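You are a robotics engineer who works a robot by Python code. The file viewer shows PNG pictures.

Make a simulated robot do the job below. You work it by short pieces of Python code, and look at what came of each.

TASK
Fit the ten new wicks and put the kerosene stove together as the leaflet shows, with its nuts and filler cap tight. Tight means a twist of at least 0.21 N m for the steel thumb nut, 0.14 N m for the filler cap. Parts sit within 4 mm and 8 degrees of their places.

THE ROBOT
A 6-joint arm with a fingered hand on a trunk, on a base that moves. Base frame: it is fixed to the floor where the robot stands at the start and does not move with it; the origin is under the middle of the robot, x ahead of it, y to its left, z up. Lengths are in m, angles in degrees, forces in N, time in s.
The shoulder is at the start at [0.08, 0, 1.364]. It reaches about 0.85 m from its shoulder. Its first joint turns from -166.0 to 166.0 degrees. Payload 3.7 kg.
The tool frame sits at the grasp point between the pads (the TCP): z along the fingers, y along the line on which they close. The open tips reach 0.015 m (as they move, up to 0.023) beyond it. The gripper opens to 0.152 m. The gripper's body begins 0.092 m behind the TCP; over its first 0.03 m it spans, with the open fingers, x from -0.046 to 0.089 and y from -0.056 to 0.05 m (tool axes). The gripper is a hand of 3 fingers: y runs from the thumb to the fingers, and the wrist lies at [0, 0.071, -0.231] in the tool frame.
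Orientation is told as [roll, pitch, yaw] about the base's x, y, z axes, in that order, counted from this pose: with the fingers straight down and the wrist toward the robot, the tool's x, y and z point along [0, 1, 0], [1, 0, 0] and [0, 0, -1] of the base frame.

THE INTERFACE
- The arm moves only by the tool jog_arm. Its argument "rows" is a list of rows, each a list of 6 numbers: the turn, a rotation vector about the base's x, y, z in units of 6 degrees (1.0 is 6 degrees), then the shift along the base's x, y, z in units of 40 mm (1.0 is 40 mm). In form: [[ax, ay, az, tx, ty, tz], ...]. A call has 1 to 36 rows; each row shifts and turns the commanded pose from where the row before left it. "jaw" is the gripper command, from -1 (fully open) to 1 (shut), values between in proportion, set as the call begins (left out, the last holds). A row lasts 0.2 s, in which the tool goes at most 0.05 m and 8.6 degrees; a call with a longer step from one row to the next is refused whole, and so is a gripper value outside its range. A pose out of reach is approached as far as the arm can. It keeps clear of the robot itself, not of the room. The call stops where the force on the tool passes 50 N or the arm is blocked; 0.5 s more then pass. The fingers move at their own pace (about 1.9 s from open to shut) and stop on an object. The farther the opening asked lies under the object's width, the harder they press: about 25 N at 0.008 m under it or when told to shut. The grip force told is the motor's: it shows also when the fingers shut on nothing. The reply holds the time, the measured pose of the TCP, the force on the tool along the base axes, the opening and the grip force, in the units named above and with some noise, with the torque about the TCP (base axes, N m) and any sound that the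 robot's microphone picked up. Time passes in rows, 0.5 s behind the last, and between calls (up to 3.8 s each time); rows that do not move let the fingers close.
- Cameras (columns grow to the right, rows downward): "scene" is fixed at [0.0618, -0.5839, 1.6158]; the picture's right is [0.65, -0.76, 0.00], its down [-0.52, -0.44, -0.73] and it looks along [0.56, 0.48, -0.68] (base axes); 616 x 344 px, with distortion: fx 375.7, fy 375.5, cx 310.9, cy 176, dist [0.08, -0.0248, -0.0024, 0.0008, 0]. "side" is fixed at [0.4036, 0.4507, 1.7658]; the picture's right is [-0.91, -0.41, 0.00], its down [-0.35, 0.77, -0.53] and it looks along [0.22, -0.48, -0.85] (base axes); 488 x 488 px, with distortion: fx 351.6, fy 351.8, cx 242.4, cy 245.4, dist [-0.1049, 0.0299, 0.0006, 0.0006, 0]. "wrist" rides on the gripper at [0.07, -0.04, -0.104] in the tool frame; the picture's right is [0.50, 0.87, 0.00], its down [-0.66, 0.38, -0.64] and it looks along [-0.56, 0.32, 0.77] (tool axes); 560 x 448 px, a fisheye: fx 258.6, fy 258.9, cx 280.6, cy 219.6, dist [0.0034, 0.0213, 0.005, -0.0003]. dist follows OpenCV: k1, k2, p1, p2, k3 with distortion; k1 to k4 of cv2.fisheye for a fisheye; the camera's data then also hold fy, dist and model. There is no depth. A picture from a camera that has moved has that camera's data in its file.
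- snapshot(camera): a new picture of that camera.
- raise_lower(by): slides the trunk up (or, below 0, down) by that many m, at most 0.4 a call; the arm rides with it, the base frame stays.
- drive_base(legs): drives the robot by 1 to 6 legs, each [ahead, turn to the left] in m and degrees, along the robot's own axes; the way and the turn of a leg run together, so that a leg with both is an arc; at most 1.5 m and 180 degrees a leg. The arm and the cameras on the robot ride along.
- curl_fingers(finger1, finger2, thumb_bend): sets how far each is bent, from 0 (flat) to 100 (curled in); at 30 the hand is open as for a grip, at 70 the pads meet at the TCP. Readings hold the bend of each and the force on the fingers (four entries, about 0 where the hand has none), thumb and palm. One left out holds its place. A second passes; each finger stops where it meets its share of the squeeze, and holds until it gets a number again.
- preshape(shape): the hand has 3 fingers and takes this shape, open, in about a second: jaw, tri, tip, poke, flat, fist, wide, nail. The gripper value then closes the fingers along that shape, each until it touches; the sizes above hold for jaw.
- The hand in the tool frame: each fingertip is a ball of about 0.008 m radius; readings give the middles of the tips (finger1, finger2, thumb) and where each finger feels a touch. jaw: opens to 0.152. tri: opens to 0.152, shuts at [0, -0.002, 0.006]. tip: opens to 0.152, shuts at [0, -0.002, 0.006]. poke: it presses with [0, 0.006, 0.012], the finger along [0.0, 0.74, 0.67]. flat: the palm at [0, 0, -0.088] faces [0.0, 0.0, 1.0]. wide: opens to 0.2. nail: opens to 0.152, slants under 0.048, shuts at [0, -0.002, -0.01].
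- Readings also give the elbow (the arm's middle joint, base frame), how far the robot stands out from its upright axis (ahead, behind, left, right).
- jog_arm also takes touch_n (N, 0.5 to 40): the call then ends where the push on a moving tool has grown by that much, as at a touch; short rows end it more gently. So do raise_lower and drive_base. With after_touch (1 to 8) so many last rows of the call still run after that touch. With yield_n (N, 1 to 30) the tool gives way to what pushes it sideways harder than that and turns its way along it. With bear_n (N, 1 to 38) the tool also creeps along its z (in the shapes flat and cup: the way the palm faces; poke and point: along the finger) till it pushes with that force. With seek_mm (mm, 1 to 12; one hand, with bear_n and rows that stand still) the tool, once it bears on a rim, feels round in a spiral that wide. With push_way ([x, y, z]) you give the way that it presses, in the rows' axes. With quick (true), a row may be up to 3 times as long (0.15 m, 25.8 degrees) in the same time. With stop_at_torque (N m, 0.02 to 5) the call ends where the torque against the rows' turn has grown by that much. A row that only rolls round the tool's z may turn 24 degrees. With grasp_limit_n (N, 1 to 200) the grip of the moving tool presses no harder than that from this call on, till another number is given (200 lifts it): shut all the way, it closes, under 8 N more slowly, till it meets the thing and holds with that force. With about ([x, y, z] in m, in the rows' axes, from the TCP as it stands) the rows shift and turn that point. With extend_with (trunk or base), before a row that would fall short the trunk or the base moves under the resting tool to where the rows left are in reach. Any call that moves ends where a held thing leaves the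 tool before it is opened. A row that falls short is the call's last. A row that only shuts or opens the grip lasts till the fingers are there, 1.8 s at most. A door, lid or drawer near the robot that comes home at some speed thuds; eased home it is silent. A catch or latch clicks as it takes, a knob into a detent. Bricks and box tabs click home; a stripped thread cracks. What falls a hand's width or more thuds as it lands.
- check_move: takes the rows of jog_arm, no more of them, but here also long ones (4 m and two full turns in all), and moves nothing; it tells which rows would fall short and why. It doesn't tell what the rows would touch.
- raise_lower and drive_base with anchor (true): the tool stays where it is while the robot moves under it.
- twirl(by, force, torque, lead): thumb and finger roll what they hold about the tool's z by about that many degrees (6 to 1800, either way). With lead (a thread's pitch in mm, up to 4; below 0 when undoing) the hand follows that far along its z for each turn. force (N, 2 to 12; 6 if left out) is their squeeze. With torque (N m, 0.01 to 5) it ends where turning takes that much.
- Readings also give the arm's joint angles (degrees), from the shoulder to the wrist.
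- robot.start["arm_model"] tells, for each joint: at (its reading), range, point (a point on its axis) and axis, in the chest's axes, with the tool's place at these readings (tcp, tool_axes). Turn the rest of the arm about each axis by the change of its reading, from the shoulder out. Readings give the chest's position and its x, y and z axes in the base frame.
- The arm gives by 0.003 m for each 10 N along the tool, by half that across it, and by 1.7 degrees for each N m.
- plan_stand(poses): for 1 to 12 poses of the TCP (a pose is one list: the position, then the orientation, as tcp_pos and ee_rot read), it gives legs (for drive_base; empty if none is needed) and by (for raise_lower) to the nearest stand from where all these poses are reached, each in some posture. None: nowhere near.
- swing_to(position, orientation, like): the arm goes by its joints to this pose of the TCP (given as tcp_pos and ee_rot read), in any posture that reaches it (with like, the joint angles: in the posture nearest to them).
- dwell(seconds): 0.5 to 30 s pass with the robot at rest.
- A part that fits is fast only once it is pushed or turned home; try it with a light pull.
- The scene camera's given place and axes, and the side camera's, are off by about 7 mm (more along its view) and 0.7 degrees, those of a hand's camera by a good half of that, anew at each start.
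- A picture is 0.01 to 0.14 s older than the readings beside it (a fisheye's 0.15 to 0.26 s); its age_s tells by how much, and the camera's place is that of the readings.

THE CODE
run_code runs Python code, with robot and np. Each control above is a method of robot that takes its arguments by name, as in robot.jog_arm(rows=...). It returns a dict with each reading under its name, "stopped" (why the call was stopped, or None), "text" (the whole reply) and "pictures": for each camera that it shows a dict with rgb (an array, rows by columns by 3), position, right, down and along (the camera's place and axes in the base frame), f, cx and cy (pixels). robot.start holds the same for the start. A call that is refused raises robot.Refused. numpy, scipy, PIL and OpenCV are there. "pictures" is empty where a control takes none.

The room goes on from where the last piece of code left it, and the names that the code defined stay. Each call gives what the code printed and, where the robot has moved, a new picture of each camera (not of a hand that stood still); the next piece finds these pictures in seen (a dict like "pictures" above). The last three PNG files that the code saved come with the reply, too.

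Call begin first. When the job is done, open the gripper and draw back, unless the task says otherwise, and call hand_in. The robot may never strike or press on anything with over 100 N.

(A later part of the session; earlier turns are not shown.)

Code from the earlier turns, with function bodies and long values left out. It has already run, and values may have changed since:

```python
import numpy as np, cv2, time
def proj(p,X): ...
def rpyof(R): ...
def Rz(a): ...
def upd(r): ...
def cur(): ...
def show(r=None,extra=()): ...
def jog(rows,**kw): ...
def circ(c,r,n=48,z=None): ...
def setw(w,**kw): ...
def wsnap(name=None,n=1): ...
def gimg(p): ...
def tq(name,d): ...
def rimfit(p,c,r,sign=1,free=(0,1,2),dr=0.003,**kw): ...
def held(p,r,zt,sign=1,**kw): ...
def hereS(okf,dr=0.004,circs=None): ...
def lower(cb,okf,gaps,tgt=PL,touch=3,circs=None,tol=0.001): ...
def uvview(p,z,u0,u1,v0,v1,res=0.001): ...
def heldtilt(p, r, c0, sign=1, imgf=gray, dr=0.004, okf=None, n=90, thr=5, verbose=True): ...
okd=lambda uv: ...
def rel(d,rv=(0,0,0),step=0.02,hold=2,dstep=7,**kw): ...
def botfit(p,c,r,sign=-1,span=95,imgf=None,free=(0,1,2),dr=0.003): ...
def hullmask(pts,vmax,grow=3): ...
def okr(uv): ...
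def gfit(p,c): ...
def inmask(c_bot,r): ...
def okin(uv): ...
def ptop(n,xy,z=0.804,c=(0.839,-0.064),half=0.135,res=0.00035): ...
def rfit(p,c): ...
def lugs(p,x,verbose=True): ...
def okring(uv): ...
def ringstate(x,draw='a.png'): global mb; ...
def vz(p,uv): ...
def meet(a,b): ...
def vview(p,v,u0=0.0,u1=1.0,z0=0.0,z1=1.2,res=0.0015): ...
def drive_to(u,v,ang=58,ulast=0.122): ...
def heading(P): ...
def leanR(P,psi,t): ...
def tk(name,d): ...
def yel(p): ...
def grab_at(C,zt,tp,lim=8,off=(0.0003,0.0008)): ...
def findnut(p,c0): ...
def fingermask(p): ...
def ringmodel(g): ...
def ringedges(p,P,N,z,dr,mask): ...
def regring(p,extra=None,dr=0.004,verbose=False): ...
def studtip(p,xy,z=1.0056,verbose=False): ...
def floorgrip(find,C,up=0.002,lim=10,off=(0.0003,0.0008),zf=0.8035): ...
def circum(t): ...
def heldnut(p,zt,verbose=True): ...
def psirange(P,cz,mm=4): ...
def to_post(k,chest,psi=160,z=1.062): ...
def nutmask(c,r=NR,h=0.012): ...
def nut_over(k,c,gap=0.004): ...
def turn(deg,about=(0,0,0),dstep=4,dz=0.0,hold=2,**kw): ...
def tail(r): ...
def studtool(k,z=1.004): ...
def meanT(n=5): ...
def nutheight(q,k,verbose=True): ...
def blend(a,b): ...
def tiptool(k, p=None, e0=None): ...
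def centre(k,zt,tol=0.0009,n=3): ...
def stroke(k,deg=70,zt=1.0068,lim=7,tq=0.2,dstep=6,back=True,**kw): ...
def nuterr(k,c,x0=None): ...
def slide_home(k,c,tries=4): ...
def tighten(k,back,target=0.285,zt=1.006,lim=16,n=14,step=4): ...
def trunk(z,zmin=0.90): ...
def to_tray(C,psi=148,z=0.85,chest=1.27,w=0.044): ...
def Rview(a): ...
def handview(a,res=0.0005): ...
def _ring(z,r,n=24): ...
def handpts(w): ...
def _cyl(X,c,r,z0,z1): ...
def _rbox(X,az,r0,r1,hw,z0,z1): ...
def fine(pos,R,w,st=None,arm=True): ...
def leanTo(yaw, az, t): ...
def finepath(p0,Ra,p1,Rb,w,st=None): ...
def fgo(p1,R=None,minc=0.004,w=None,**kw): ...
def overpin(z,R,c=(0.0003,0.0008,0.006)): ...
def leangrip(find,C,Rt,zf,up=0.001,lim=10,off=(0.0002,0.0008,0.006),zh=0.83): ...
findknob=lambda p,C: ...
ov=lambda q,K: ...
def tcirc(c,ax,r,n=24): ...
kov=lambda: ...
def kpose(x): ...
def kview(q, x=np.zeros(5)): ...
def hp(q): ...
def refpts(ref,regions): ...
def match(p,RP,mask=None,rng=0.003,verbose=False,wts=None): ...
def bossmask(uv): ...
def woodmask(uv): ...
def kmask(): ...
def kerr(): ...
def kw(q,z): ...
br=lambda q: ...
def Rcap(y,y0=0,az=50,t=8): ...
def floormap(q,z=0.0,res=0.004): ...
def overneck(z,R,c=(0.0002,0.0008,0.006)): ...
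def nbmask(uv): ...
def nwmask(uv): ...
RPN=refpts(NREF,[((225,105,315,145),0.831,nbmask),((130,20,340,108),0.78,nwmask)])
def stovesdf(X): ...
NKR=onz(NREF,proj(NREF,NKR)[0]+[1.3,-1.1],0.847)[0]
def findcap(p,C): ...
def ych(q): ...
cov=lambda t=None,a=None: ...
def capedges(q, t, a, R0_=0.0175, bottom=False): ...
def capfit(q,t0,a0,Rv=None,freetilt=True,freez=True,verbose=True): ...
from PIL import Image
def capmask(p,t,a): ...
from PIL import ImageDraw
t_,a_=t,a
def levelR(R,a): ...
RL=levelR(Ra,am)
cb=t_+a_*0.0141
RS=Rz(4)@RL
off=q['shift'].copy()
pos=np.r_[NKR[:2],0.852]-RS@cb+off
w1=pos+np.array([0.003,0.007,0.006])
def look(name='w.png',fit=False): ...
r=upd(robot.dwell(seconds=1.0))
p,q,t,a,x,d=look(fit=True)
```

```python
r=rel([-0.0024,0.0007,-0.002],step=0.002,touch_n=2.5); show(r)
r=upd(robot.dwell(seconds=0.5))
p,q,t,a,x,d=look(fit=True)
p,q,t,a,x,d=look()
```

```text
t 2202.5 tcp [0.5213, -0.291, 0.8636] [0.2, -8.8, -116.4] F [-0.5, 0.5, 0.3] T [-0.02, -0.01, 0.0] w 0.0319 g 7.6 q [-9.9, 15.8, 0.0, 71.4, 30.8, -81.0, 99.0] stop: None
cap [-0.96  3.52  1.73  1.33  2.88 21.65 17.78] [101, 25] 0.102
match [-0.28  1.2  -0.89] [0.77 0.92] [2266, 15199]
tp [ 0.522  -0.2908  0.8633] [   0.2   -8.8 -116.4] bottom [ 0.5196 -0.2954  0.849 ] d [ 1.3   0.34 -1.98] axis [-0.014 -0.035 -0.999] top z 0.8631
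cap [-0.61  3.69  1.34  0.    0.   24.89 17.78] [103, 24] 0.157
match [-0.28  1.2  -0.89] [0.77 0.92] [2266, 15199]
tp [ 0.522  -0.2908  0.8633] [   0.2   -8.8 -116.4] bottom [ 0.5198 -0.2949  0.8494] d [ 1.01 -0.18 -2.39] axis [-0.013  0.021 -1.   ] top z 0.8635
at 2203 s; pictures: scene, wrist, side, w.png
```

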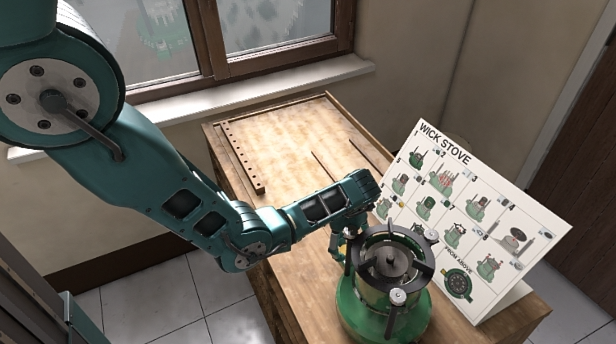

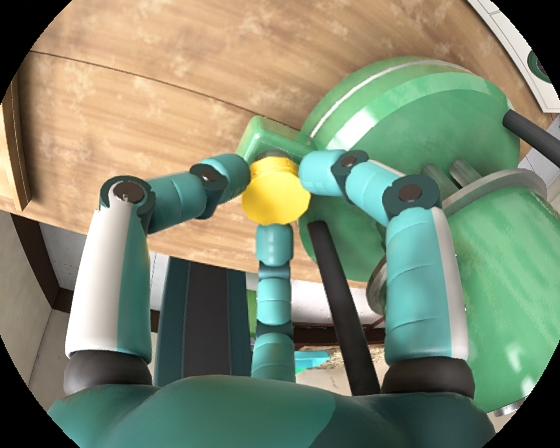

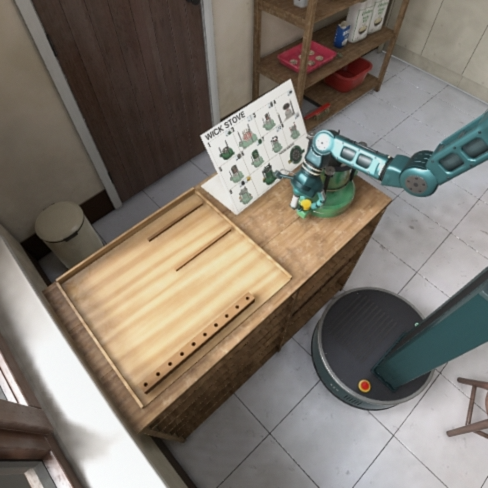

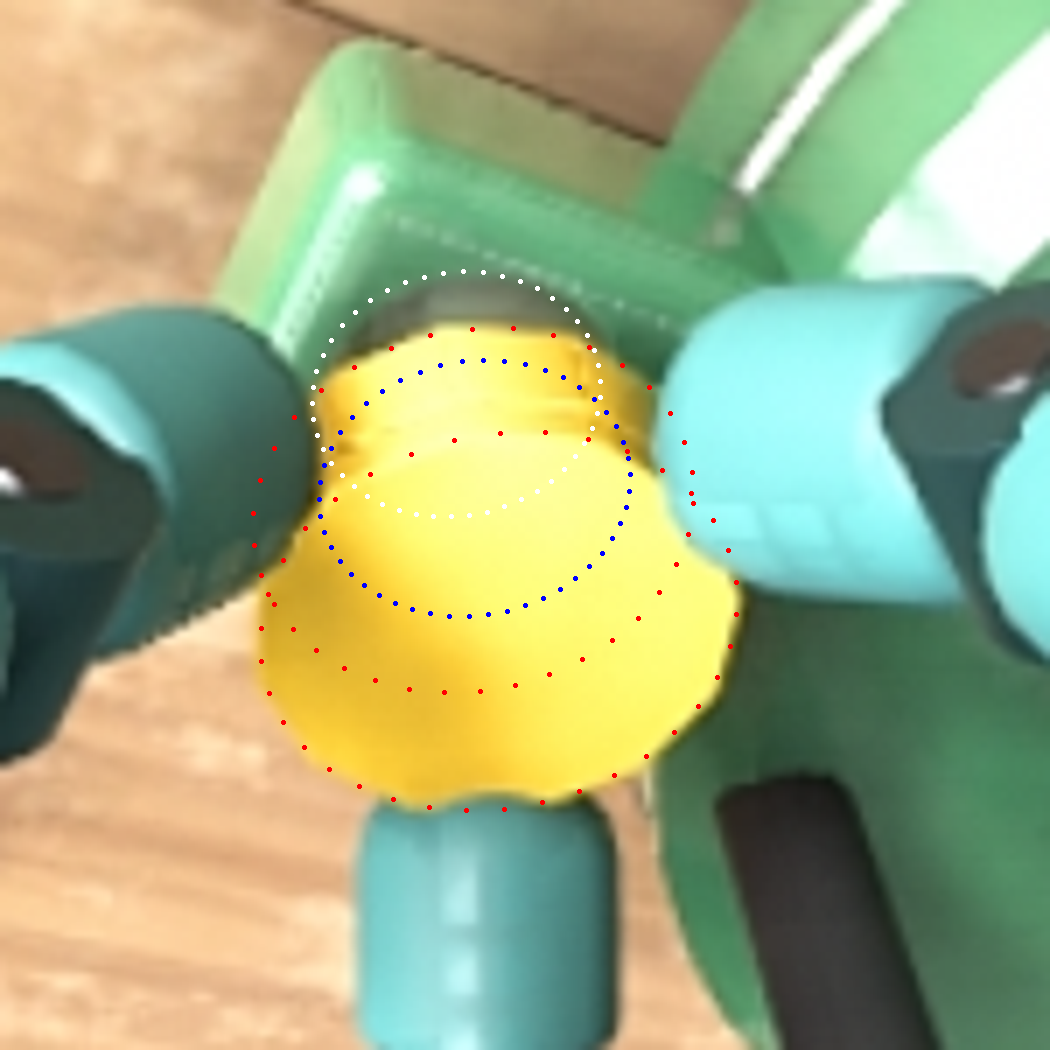

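```python
r=rel([0.0007,0.0,0.0],step=0.002); show(r)
r=upd(robot.dwell(seconds=0.5))
p,q,t,a,x,d=look()
F0,T0=meanT(3); print(F0,T0)
if np.linalg.norm(d[:2])<0.0011:
    r=rel([0,0,-0.014],step=0.001,touch_n=2.0); show(r); print(tail(r))
    print(meanT(2))
    p,q,t,a,x,d=look(fit=True)
```

```text
t 2204.1 tcp [0.5225, -0.2922, 0.864] [0.2, -8.8, -116.4] F [0.8, -1.1, -0.5] T [-0.03, -0.03, -0.01] w 0.032 g 7.6 q [-9.9, 16.0, 0.0, 71.1, 30.9, -80.9, 98.9] stop: None
cap [-0.53  3.67  1.34  0.    0.   24.63 17.78] [100, 19] 0.167
match [-1.52  1.49 -1.55] [0.81 0.93] [2267, 15199]
tp [ 0.5214 -0.2914  0.8623] [   0.2   -8.7 -116.4] bottom [ 0.5206 -0.2958  0.849 ] d [ 0.24  0.69 -2.02] axis [-0.012  0.021 -1.   ] top z 0.8631
[-0.0333  0.0633  0.0033] [ 0.    0.   -0.02]
t 2208.1 tcp [0.5233, -0.293, 0.8592] [0.2, -8.8, -116.4] F [1.8, -0.7, -1.9] T [0.03, -0.02, 0.0] w 0.0321 g 7.8 q [-9.9, 16.0, 0.0, 69.9, 31.0, -80.0, 98.3] stop: stopped in row 7: the force on the tool changed by as much as was asked; the commanded pose now lies on the row's line, as far along as the tool got
stopped in row 7: the force on the tool changed by as much as was asked; the commanded pose now lies on the row's line, as far along as the tool got
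(array([ 1.53, -1.78, -1.26]), array([0.005, 0.005, 0.02 ]))
cap [-1.2   4.19  2.6   0.51  1.61 21.33 17.78] [93, 0] 0.067
match [-0.58  1.9  -1.46] [0.86 0.94] [1807, 15199]
tp [ 0.5227 -0.2911  0.8581] [   0.1   -8.6 -116.4] bottom [ 0.5199 -0.2966  0.8436] d [0.94 1.55 3.44] axis [-0.017 -0.005 -1.   ] top z 0.8577
at 2209 s; pictures: scene, wrist, side, w.png
```

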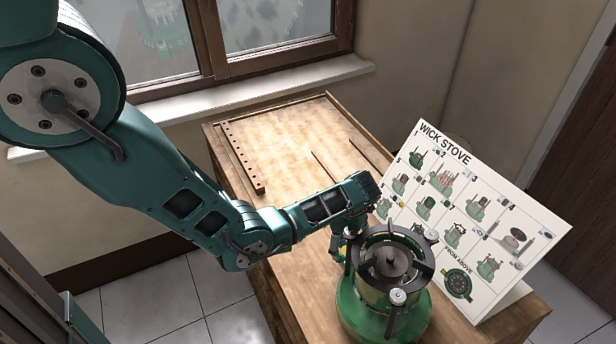

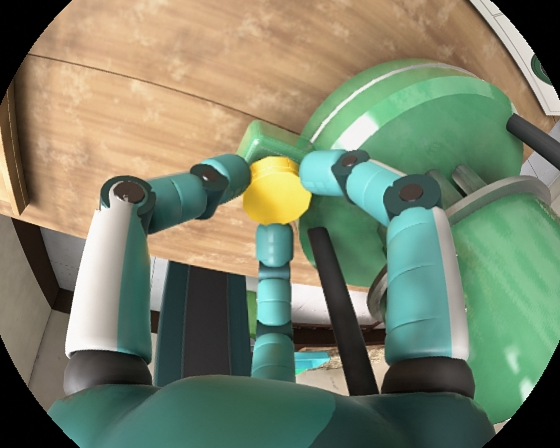

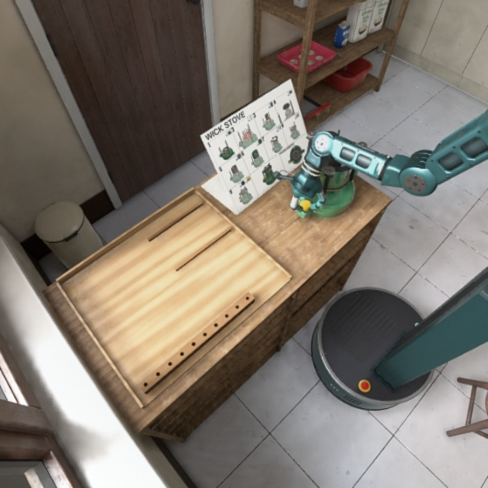

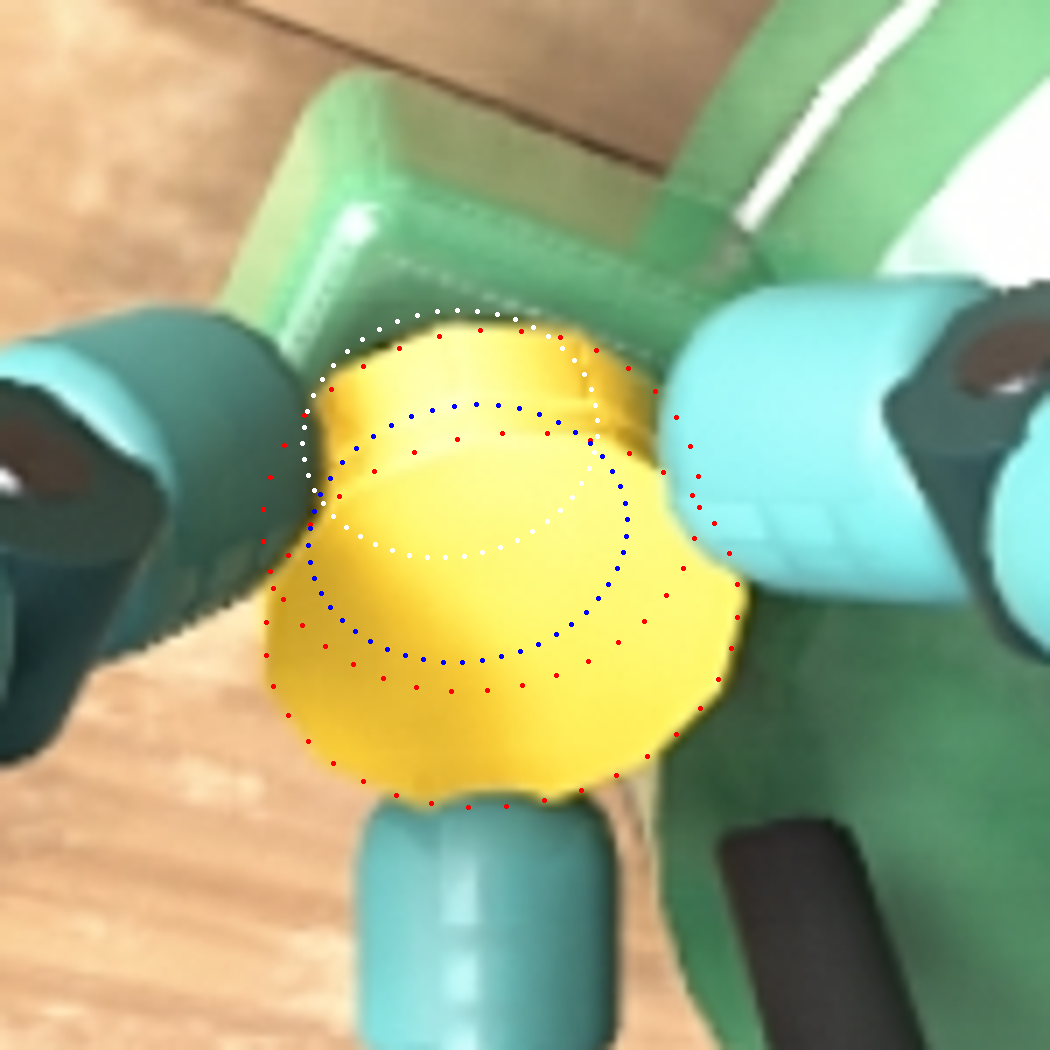

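```python
r=rel([0.0004,-0.0005,-0.0005],step=0.002); show(r); print(meanT(2))
p0,Ra=cur()
tc=np.array([-0.0008,0.004,0.002]); ac=np.array([-0.015,-0.14,0.99]); 
ab=Ra@(tc+ac*0.007); print(ab)
r=turn(-12,about=ab,dstep=3,bear_n=2.5,push_way=[0,0,-1],stop_at_torque=0.15); show(r); print(tail(r))
print(meanT(2))
p,q,t,a,x,d=look(fit=True)
```

```text
t 2210.2 tcp [0.5234, -0.2931, 0.859] [0.2, -8.8, -116.4] F [0.9, -1.1, -0.8] T [-0.01, -0.01, -0.01] w 0.0326 g 8.4 q [-9.8, 16.2, 0.0, 69.6, 31.0, -79.8, 98.2] stop: None
(array([ 0.565, -0.47 , -0.105]), array([ 0.005, -0.01 ,  0.01 ]))
[-0.0027 -0.0035 -0.0084]
t 2213.0 tcp [0.5219, -0.2931, 0.8589] [0.4, -8.3, -128.4] F [-0.2, -0.6, 3.5] T [0.03, 0.04, 0.05] w 0.0326 g 8.0 q [-10.0, 14.9, 0.0, 71.3, 29.7, -74.0, 109.0] stop: None

(array([-0.195, -0.58 ,  2.585]), array([ 0.03 , -0.015,  0.03 ]))
cap [-2.22  4.41  2.83 -1.    1.42 -8.85 17.78] [102, 0] 0.174
match [-0.75  0.28  0.34] [0.56 0.96] [1770, 15199]
tp [ 0.523  -0.292   0.8575] [   0.2   -8.4 -128.4] bottom [ 0.5186 -0.2944  0.8409] d [ 2.23 -0.7   6.12] axis [-0.032  0.02  -0.999] top z 0.855
at 2214 s; pictures: scene, wrist, side, w.png
```

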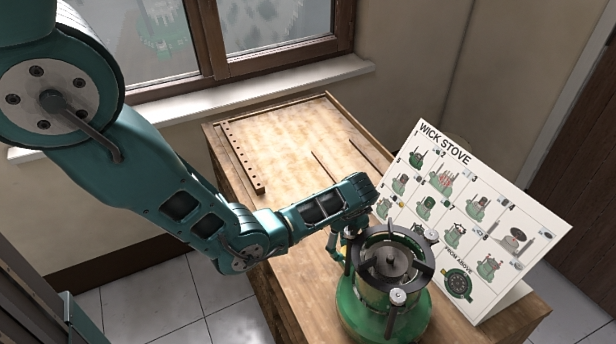

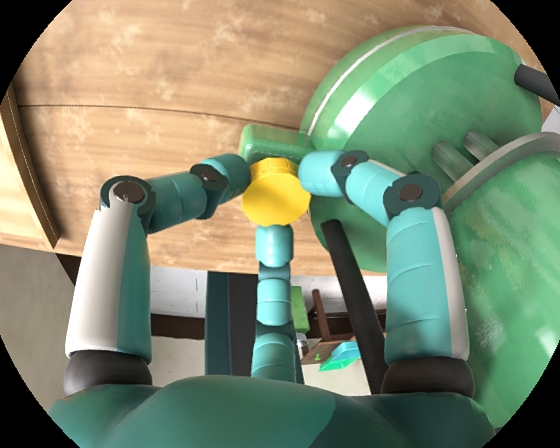

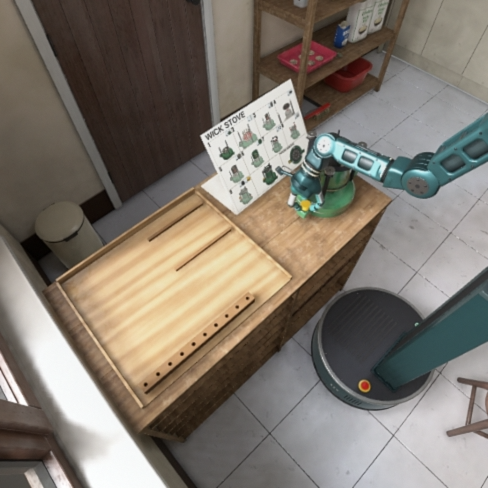

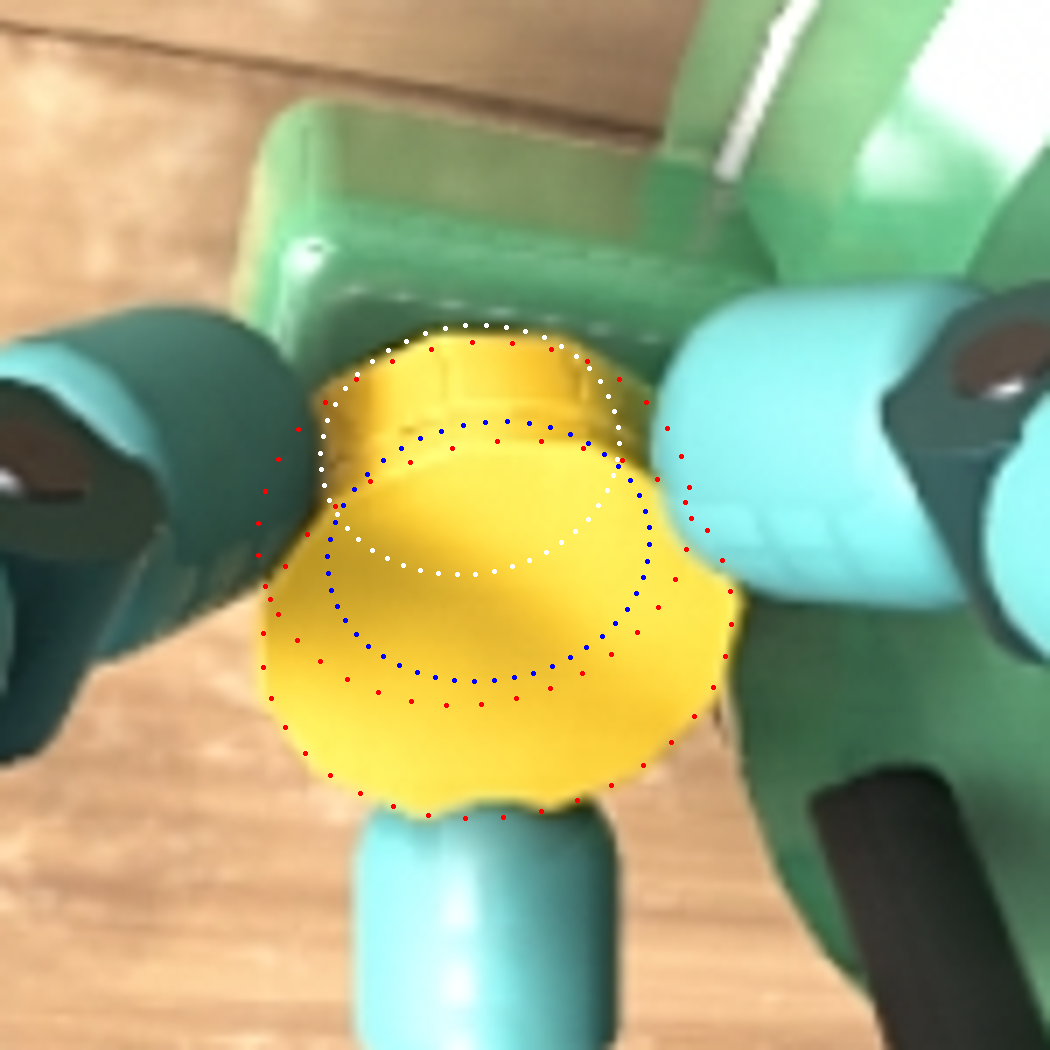

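```python
p0,Ra=cur(); ab=Ra@(tc+ac*0.007)
r=turn(-14,about=ab,dstep=3.5,bear_n=2.5,push_way=[0,0,-1],stop_at_torque=0.15); show(r); print(tail(r))
print(meanT(2))
z0=cur()[0][2]
r=rel([0,0,0.003],step=0.001,touch_n=4.0); show(r); print(tail(r))
print(meanT(2))
p,q,t,a,x,d=look(fit=True)
```

```text
t 2215.7 tcp [0.5223, -0.2931, 0.8576] [0.5, -8.5, -142.5] F [-0.4, 0.1, 3.1] T [-0.02, -0.04, 0.06] w 0.0325 g 8.2 q [-10.8, 13.6, 0.0, 73.2, 25.7, -67.6, 123.3] stop: None

(array([ 0.21 , -0.465,  2.635]), array([-0.005, -0.03 ,  0.01 ]))
t 2218.2 tcp [0.5231, -0.2931, 0.858] [0.2, -8.4, -142.6] F [0.1, 0.3, -2.2] T [-0.02, 0.0, 0.03] w 0.0322 g 7.9 q [-10.7, 13.5, 0.0, 73.5, 25.7, -67.9, 123.4] stop: None

(array([-0.09 ,  0.025, -2.145]), array([ 0.01 , -0.02 ,  0.025]))
cap [-1.61  3.82  2.33  0.04  1.04 21.42 17.78] [121, 0] 0.085
match [0.7  0.56 0.26] [0.1  0.97] [1433, 14215]
tp [ 0.5248 -0.2927  0.8576] [   0.3   -8.5 -142.6] bottom [ 0.5197 -0.2943  0.8415] d [ 1.2  -0.77  5.47] axis [-0.011  0.014 -1.   ] top z 0.8556
at 2219 s; pictures: scene, wrist, side, w.png
```

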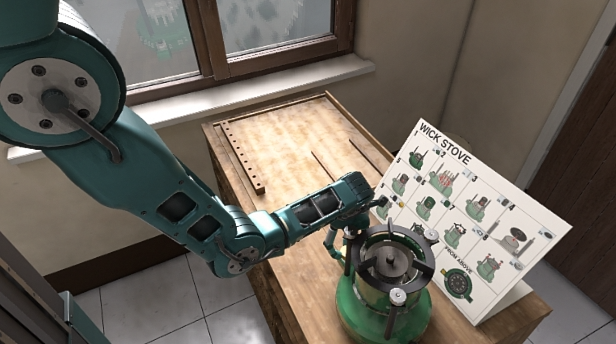

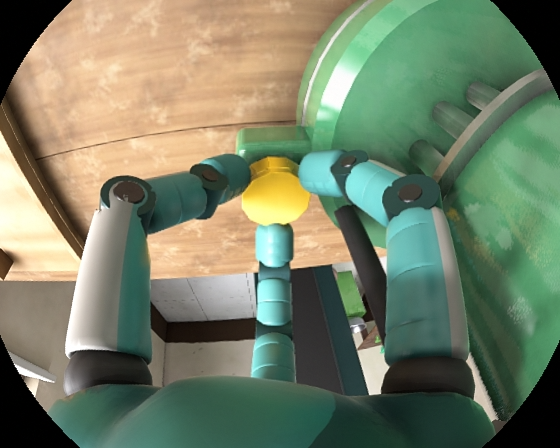

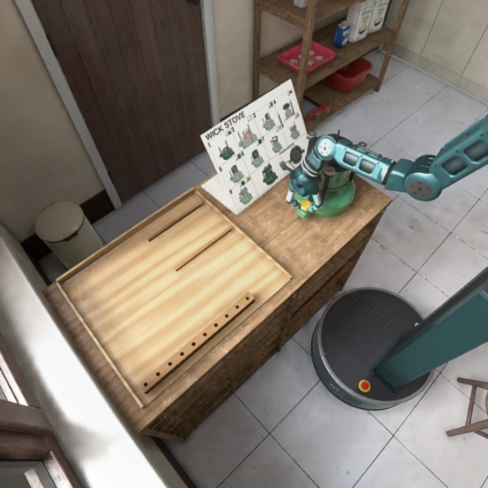

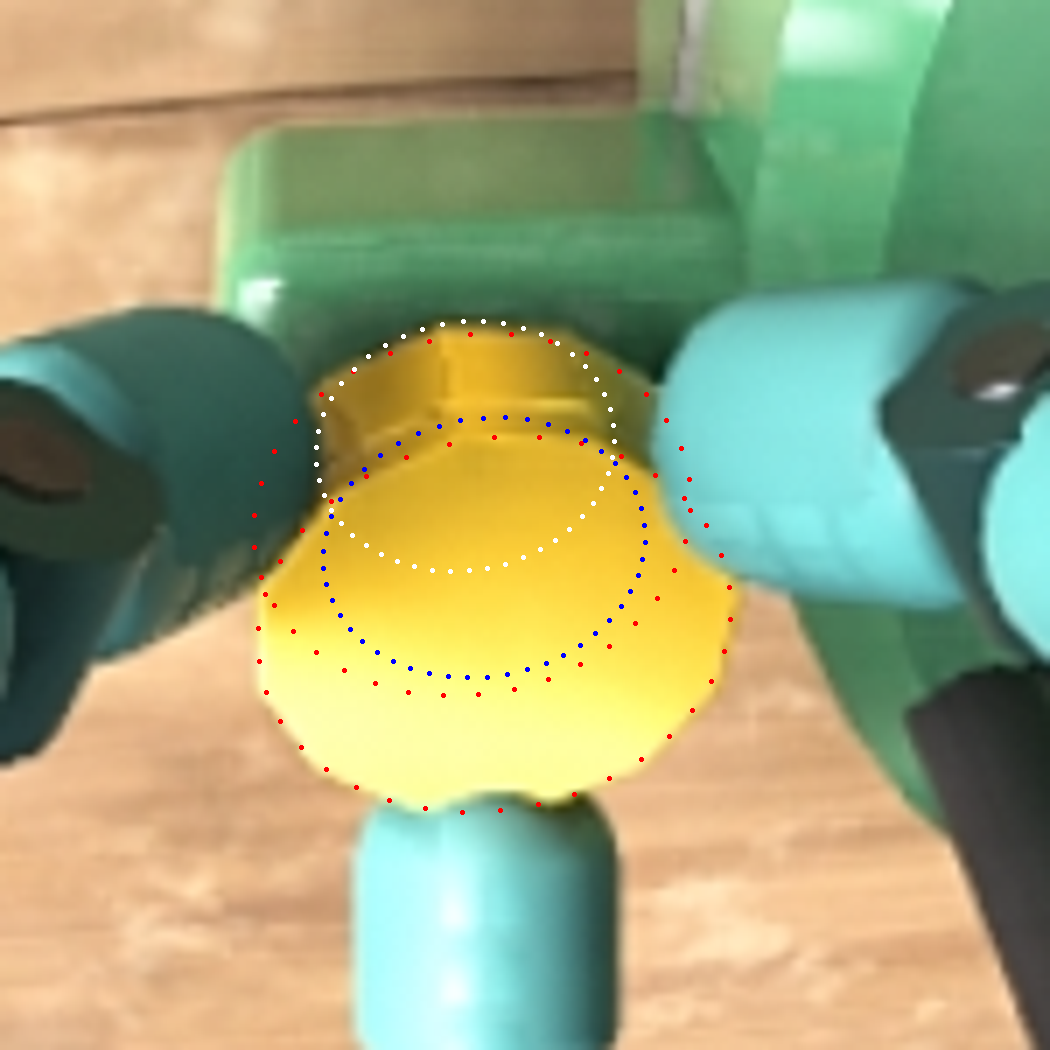

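```python
r=rel([0,0,-0.0013],step=0.002); print(meanT(2))
def cstroke(deg=30,g=8,tq=0.13,dz=-0.0002,verbose=True):
    r=setw(0.042)
    p0,Ra=cur(); ab=Ra@(tc+ac*0.007)
    r=turn(deg,about=ab,dstep=5,touch_n=3)
    if r['stopped']: show(r); return r,'back'
    r=jog([[0]*6]*3,jaw=1,grasp_limit_n=g)
    F,T=meanT(1); F=np.array(F)
    if verbose: print('  grip w',r['opening'] if 'opening' in r else '',F.round(1),T.round(2))
    if np.linalg.norm(F[:2])>1.5:
        rel(np.clip(np.r_[F[:2],0]*0.00025,-0.001,0.001),step=0.002)
    p0,Ra=cur(); ab=Ra@(tc+ac*0.007)
    r=turn(-deg,about=ab,dstep=4,dz=dz,stop_at_torque=tq); show(r)
    return r,('stop' if r['stopped'] else 'ok')
r,s=cstroke(); print(s,tail(r)); print(meanT(2))
p,q,t,a,x,d=look(fit=True)
```

```text
(array([ 0.025, -0.285, -0.485]), array([-0.015, -0.03 ,  0.035]))
  grip w  [ 0.2 -0.2 -0.2] [-0.05  0.   -0.04]
t 2228.8 tcp [0.5228, -0.2926, 0.8581] [0.0, -8.4, -142.5] F [-1.0, 2.1, 0.1] T [0.0, 0.0, 0.04] w 0.0288 g 5.7 q [-10.6, 13.6, 0.0, 73.3, 26.0, -67.9, 123.2] stop: None
ok 
(array([-0.155,  1.57 ,  0.145]), array([-0.01 , -0.015,  0.025]))
cap [-1.7   4.28  3.11 -0.27  1.21 20.53 17.78] [122, 0] 0.077
match [-1.79  0.55  0.89] [0.2  0.96] [1797, 14443]
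tp [ 0.5227 -0.2926  0.8589] [   0.    -8.5 -142.3] bottom [ 0.5194 -0.2944  0.8415] d [ 1.44 -0.63  5.5 ] axis [-0.019  0.02  -1.   ] top z 0.8556
at 2230 s; pictures: scene, wrist, side, w.png
```

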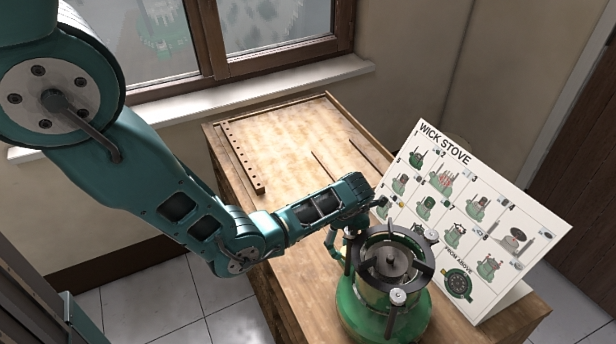

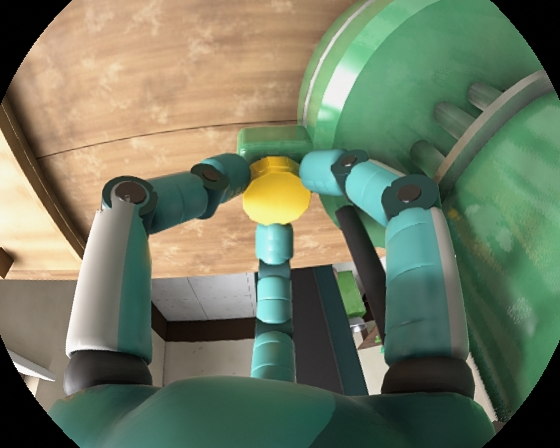

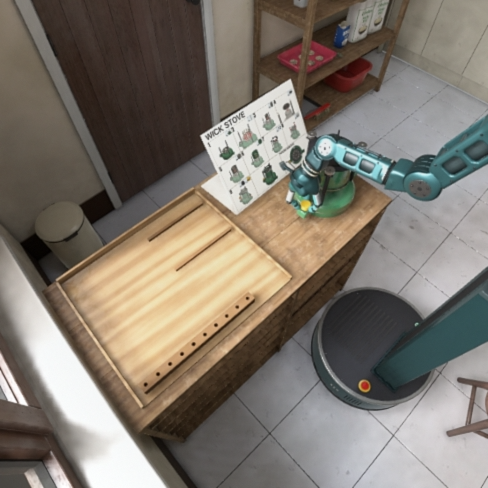

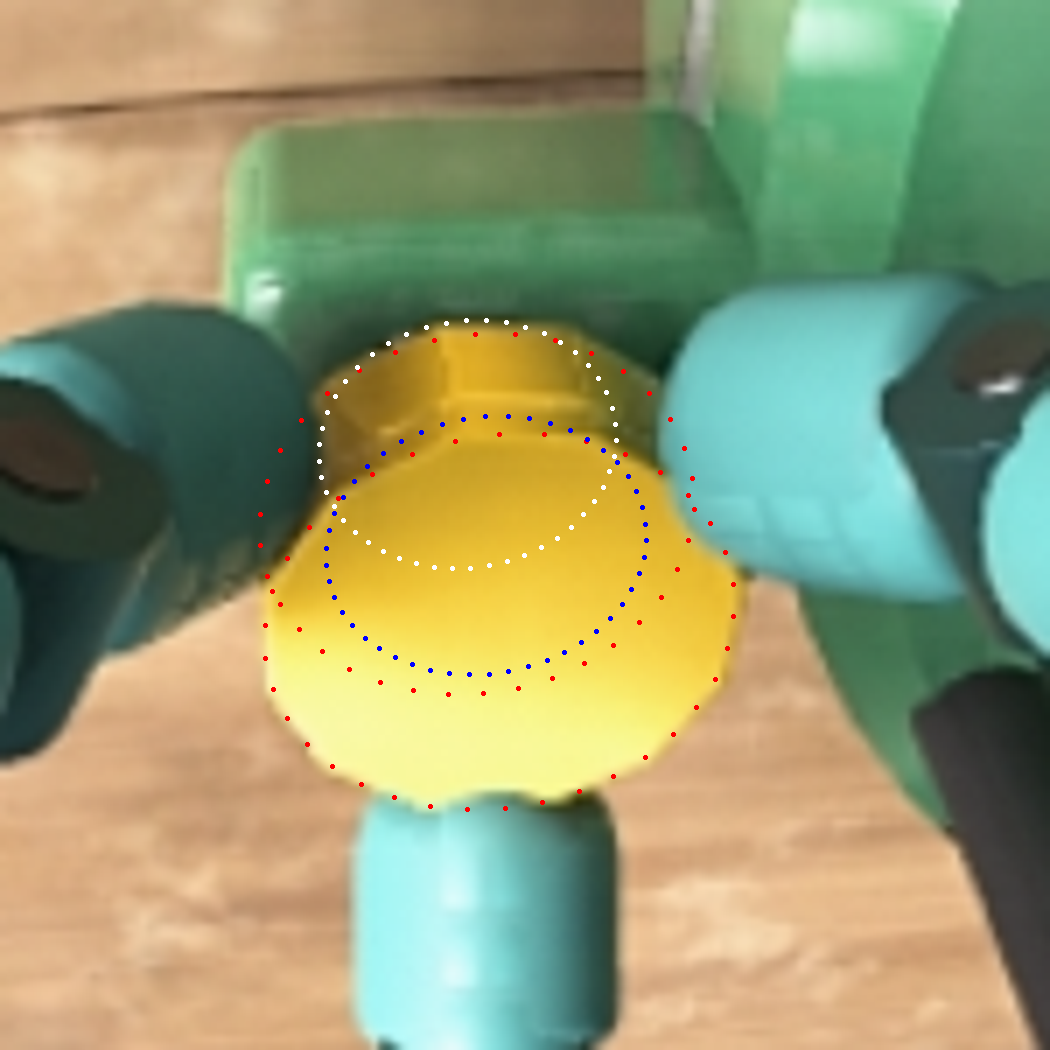

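```python
r=upd(robot.dwell(seconds=0.5)); print(r['text'][:900])
r=setw(0.042); show(r)
r=rel([0,0,-0.002],step=0.002,touch_n=2); show(r)
p0,Ra=cur(); ab=Ra@(tc+ac*0.007)
r=turn(35,about=ab,dstep=5,touch_n=3); show(r)
r=upd(robot.dwell(seconds=0.5))
p,q,t,a,x,d=look('w0.png',fit=True)
r=jog([[0]*6]*6,jaw=1,grasp_limit_n=8); show(r); print(r['text'][:900])
p,q,t,a,x,d=look(fit=True)
```

```text
time: 2230.3
tcp_pos: [0.5228, -0.2924, 0.8583]
ee_rot: [0.1, -8.4, -142.4]
contact_force: [0.2, 0.3, 0.5]
mean force: [-0.27, 1.26, -0.39]
torque: [-0.05, -0.01, 0.02]
gripper_width: 0.0288
grasp_force: 5.5
shape: tip
bend: [62.0, 62.0, 63.0]
finger forces: [5.3, 6.2, 0.0, 0.0, 4.2, 0.0]
fingertips: [[0.0215, 0.0119, 0.0058], [-0.0215, 0.0121, 0.0075], [0.0001, -0.0224, 0.0062]]
touch: [[0.0148, 0.0093, 0.0066], [-0.0151, 0.0101, 0.0065], [-0.0002, -0.016, 0.0061]]
joint angles: [-10.6, 13.6, 0.0, 73.3, 26.0, -67.9, 123.2]
elbow: [0.2427, -0.2546, 1.1488]
trunk travel left (down, up): [-0.83, 0.01]
robot x, y, heading: [0.0586, -0.1953, -24.0]
stands out: [0.583, 0.268, 0.304, 0.304]
chest position: [0.0578, -0.1954, 1.4703]
chest axes: [[0.9137, -0.4064, -0.0001], [0.4064, 0.9137, -0.0003], [0.0002, 0.0002, 1.0]]
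t 2231.5 tcp [0.5242, -0.2936, 0.8586] [0.0, -8.4, -142.4] F [0.6, 0.1, -1.5] T [0.02, 0.0, 0.01] w 0.0414 g 0.0 q [-10.6, 13.7, 0.0, 73.4, 26.0, -68.1, 123.2] stop: None
t 2232.2 tcp [0.5231, -0.2927, 0.8565] [0.0, -8.4, -142.4] F [0.3, -0.7, 0.8] T [0.0, 0.0, 0.0] w 0.042 g 0.0 q [-10.6, 13.7, 0.0, 72.8, 26.1, -67.6, 123.0] stop: None
t 2234.2 tcp [0.5219, -0.2915, 0.8568] [0.1, -8.2, -107.5] F [-0.2, 1.0, 0.0] T [-0.01, 0.03, 0.0] w 0.0419 g 0.1 q [-9.5, 17.3, 0.0, 67.5, 31.9, -83.9, 89.6] stop: None
cap [-0.25  4.36  0.15  0.97  1.58 -4.97 17.78] [133, 0] 0.116
match [ 0.69  2.54 -2.12] [0.34 0.84] [1478, 14826]
tp [ 0.5226 -0.2907  0.8554] [   0.    -8.3 -107.5] bottom [ 0.5202 -0.2974  0.8439] d [0.63 2.3  3.1 ] axis [-0.007 -0.003 -1.   ] top z 0.858
t 2236.8 tcp [0.5221, -0.2917, 0.8567] [0.1, -8.2, -107.6] F [1.2, -1.8, -0.9] T [0.0, -0.04, -0.03] w 0.0311 g 5.4 q [-9.5, 17.3, 0.0, 67.4, 31.9, -83.8, 89.7] stop: None
time: 2236.8
tcp_pos: [0.5221, -0.2917, 0.8567]
ee_rot: [0.1, -8.2, -107.6]
contact_force: [1.2, -1.8, -0.9]
mean force: [0.65, -0.37, 0.14]
torque: [0.0, -0.04, -0.03]
gripper_width: 0.0311
grasp_force: 5.4
shape: tip
bend: [62.0, 62.0, 62.0]
finger forces: [5.4, 4.6, 0.0, 0.0, 4.0, 0.0]
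fingertips: [[0.0217, 0.0117, 0.0063], [-0.0206, 0.012, 0.0062], [0.0, -0.0222, 0.0062]]
touch: [[0.0159, 0.0092, 0.0056], [-0.0156, 0.0092, 0.0057], [-0.0013, -0.0165, 0.0069]]
joint angles: [-9.5, 17.3, 0.0, 67.4, 31.9, -83.8, 89.7]
elbow: [0.2614, -0.2604, 1.155]
joints allow a turn about the tool's z of: [70.0, -90.0]
trunk travel left (down, up): [-0.83, 0.01]
robot x, y, heading: [0.0586, -0.1953, -24.0]
stands out: [0.552, 0.268, 0.304, 0.304]
chest position: [0.0578, -0.1958, 1.4703]
chest axes: [[0.9137, -0.4065, -0.0002], [0.4065, 0.9137, 0.0], [0.0002, -0.0001, 1.0]]
cap [-0.87  4.4   0.3   0.68  1.63 -5.47 17.78] [113, 0] 0.096
match [ 0.55  2.45 -1.69] [0.35 0.85] [1449, 14841]
tp [ 0.5227 -0.291   0.8553] [   0.1   -8.3 -107.6] bottom [ 0.5198 -0.2974  0.8432] d [1.01 2.37 3.82] axis [-0.012 -0.003 -1.   ] top z 0.8573
at 2237 s; pictures: scene, wrist, side, w0.png, w.png
```

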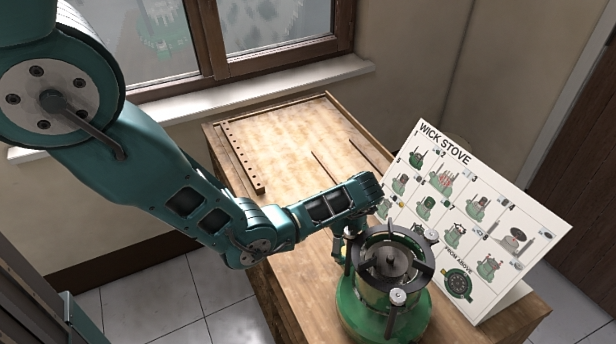

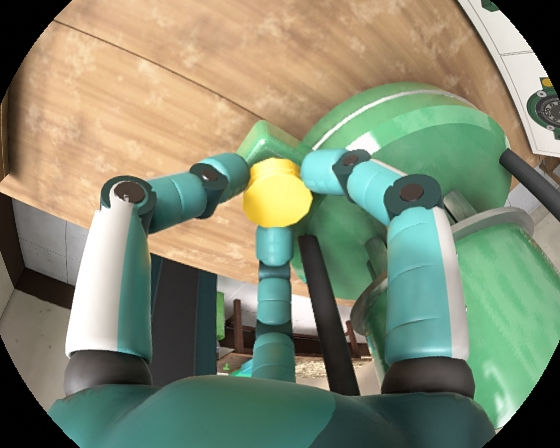

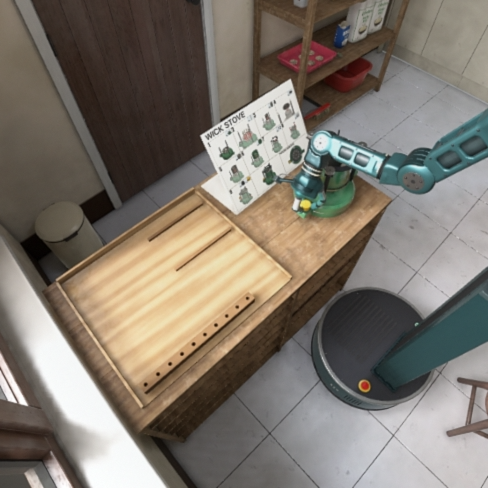

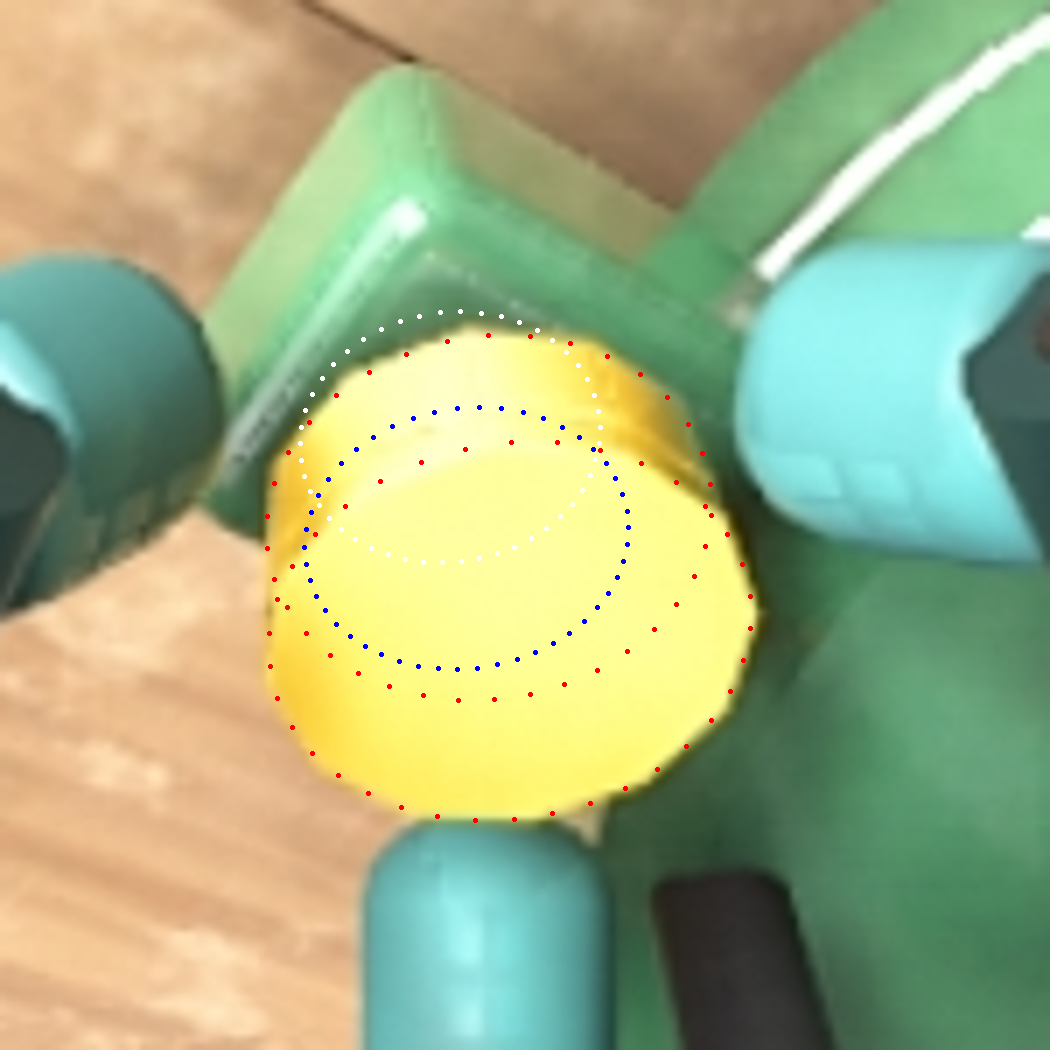

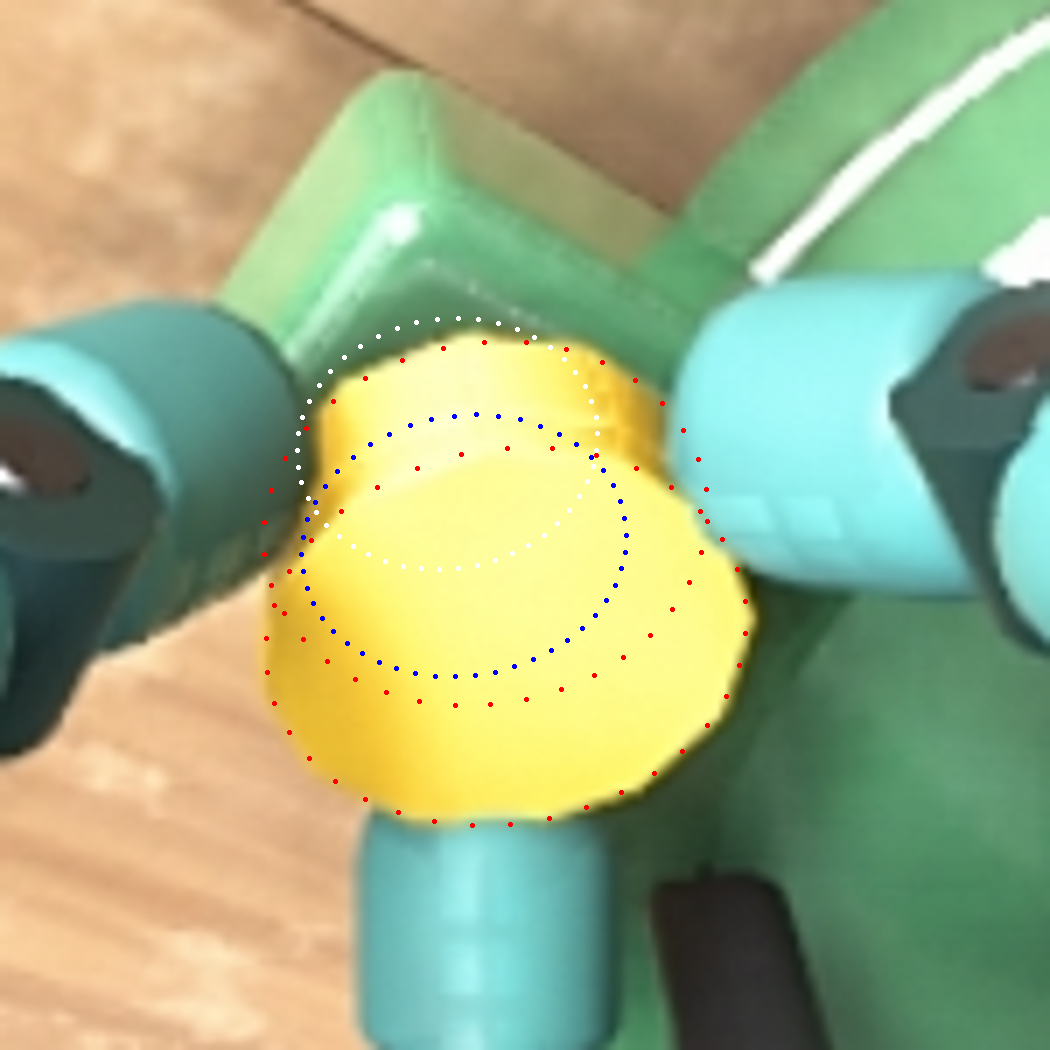

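```python
def phase():
    upd(robot.dwell(seconds=0.5)); p=wsnap(); t,a,x=capfit(p,t_,a_,0.01778,verbose=False); return x[5]%30,x[:3].round(1),p
total=56
def down(deg=35,tq=0.12,dz=-0.0003):
    global total
    ph0,c0,_=phase()
    p0,Ra=cur(); ab=Ra@(tc+ac*0.005); y0=rpyof(Ra)[2]
    r=turn(-deg,about=ab,dstep=4,dz=dz,stop_at_torque=tq)
    F,T=meanT(2); ph1,c1,p=phase(); y1=rpyof(cur()[1])[2]; sl=(ph1-ph0+15)%30-15
    total+=(y0-y1)
    print('turned %.1f slip %.1f total %.0f'%(y0-y1,sl,total),c0,c1,'tcp',cur()[0],'F',F.round(1),'Tz %.3f'%T[2],'g',r['grasp_force'],r['stopped'],tail(r) if not r['stopped'] else '')
    return r,T[2],sl,c1,F
def back(yaw=-107.5,g=9,dz=0):
    r=setw(0.042)
    p0,Ra=cur(); ab=Ra@(tc+ac*0.005)
    r=turn(yaw-rpyof(Ra)[2],about=ab,dstep=5,dz=dz,touch_n=3)
    if r['stopped']: show(r); raise RuntimeError('touch on the way back')
    r=jog([[0]*6]*6,jaw=1,grasp_limit_n=g)
    F,T=meanT(1)
    if np.linalg.norm(F[:2])>1.5: rel(np.clip(np.r_[F[:2],0]*0.00025,-0.001,0.001),step=0.002); print('  eased',F.round(1))
    return r
for k in range(4):
    r,Tz,sl,c1,F=down()
    if r['stopped'] or Tz>0.08 or abs(sl)>4 or np.linalg.norm(F)>4: break
    back()
```

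```text
turned 34.9 slip -0.7 total 91 [-0.8  4.4  0.2] [-1.7  4.3  0.3] tcp [ 0.5232 -0.2926  0.856 ] F [-1.6  2.1  0.1] Tz 0.030 g 8.2 None 
turned 35.0 slip -1.1 total 126 [-0.8  3.8 -0.2] [-1.8  4.1  1.1] tcp [ 0.5225 -0.2926  0.856 ] F [-1.7 -1.   0.2] Tz 0.040 g 8.7 None 
turned 35.1 slip -1.8 total 161 [-0.4  3.8  1. ] [-1.2  4.1  1.2] tcp [ 0.522  -0.2926  0.8564] F [-1.9  1.8  0.2] Tz 0.020 g 8.9 None 
turned 34.9 slip 0.9 total 196 [-0.3  4.6  0.2] [-1.4  4.1  1.1] tcp [ 0.5236 -0.2925  0.8556] F [-1.5  1.8  0. ] Tz 0.030 g 9.0 None
at 2279 s; pictures: scene, wrist, side
```

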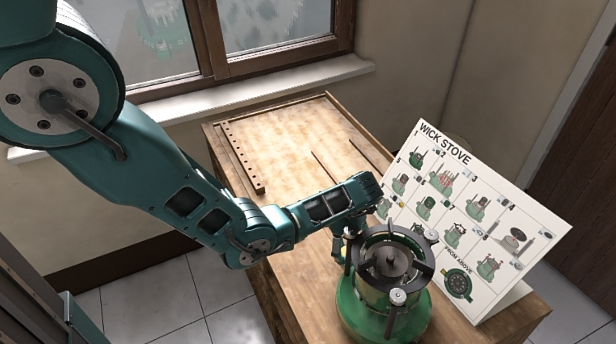

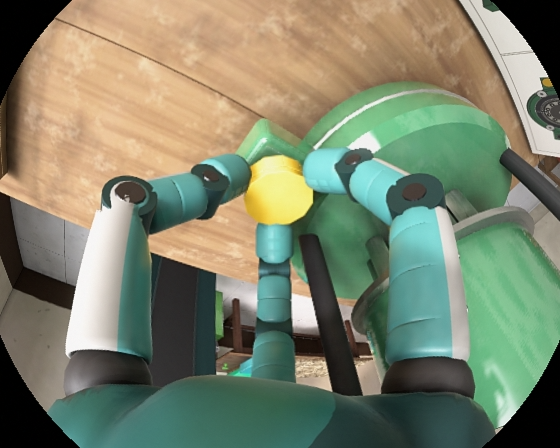

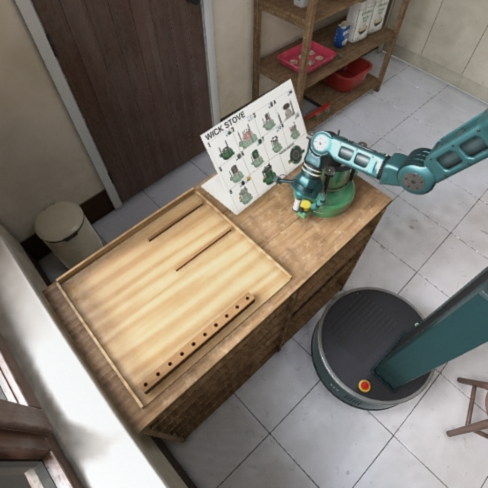

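```python
for k in range(8):
    r,Tz,sl,c1,F=down()
    if r['stopped'] or Tz>0.08 or abs(sl)>4 or np.linalg.norm(F)>4.5: break
    back(dz=-0.0004 if c1[2]>1.0 else 0)
```

```text
turned 35.2 slip -0.2 total 231 [0.2 4.6 1.4] [-0.   4.   1.3] tcp [ 0.5223 -0.291   0.8558] F [-1.8  1.9  0.2] Tz 0.030 g 9.1 None 
turned 34.9 slip -0.3 total 266 [0.3 4.7 1.3] [-0.5  4.5  1.1] tcp [ 0.5242 -0.293   0.8557] F [-2.3  2.9  0.2] Tz 0.020 g 8.8 None 
turned 35.0 slip -1.3 total 301 [0.2 4.7 0.3] [-0.4  4.5  0.2] tcp [ 0.5236 -0.2916  0.8541] F [-2.6  1.2 -0. ] Tz 0.025 g 9.1 None 
turned 35.1 slip -0.2 total 336 [-0.2  3.4  0.1] [-0.3  3.5 -0.5] tcp [ 0.5229 -0.2926  0.8547] F [-2.8 -0.5 -0.2] Tz 0.010 g 8.9 None 
turned 34.7 slip -0.8 total 371 [0.3 4.  0.6] [-1.2  3.6  1.4] tcp [ 0.5229 -0.2934  0.8556] F [-1.6  2.2  0. ] Tz -0.005 g 8.8 None 
turned 35.0 slip -0.6 total 406 [0.  4.3 0.8] [-0.8  4.4  1. ] tcp [ 0.523  -0.2917  0.8539] F [0.1 0.5 0.3] Tz 0.045 g 7.6 None 
turned 35.0 slip -0.7 total 441 [-0.3  4.3  0.4] [-1.2  4.2  1.3] tcp [ 0.5242 -0.2928  0.8542] F [-1.5  2.   0.1] Tz 0.020 g 8.7 None 
turned 35.0 slip 1.6 total 476 [0.3 4.3 0.2] [-0.4  3.9  0.3] tcp [ 0.5238 -0.2917  0.8548] F [-1.6  1.4  0.4] Tz 0.030 g 9.0 None
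at 2365 s; pictures: scene, wrist, side
```

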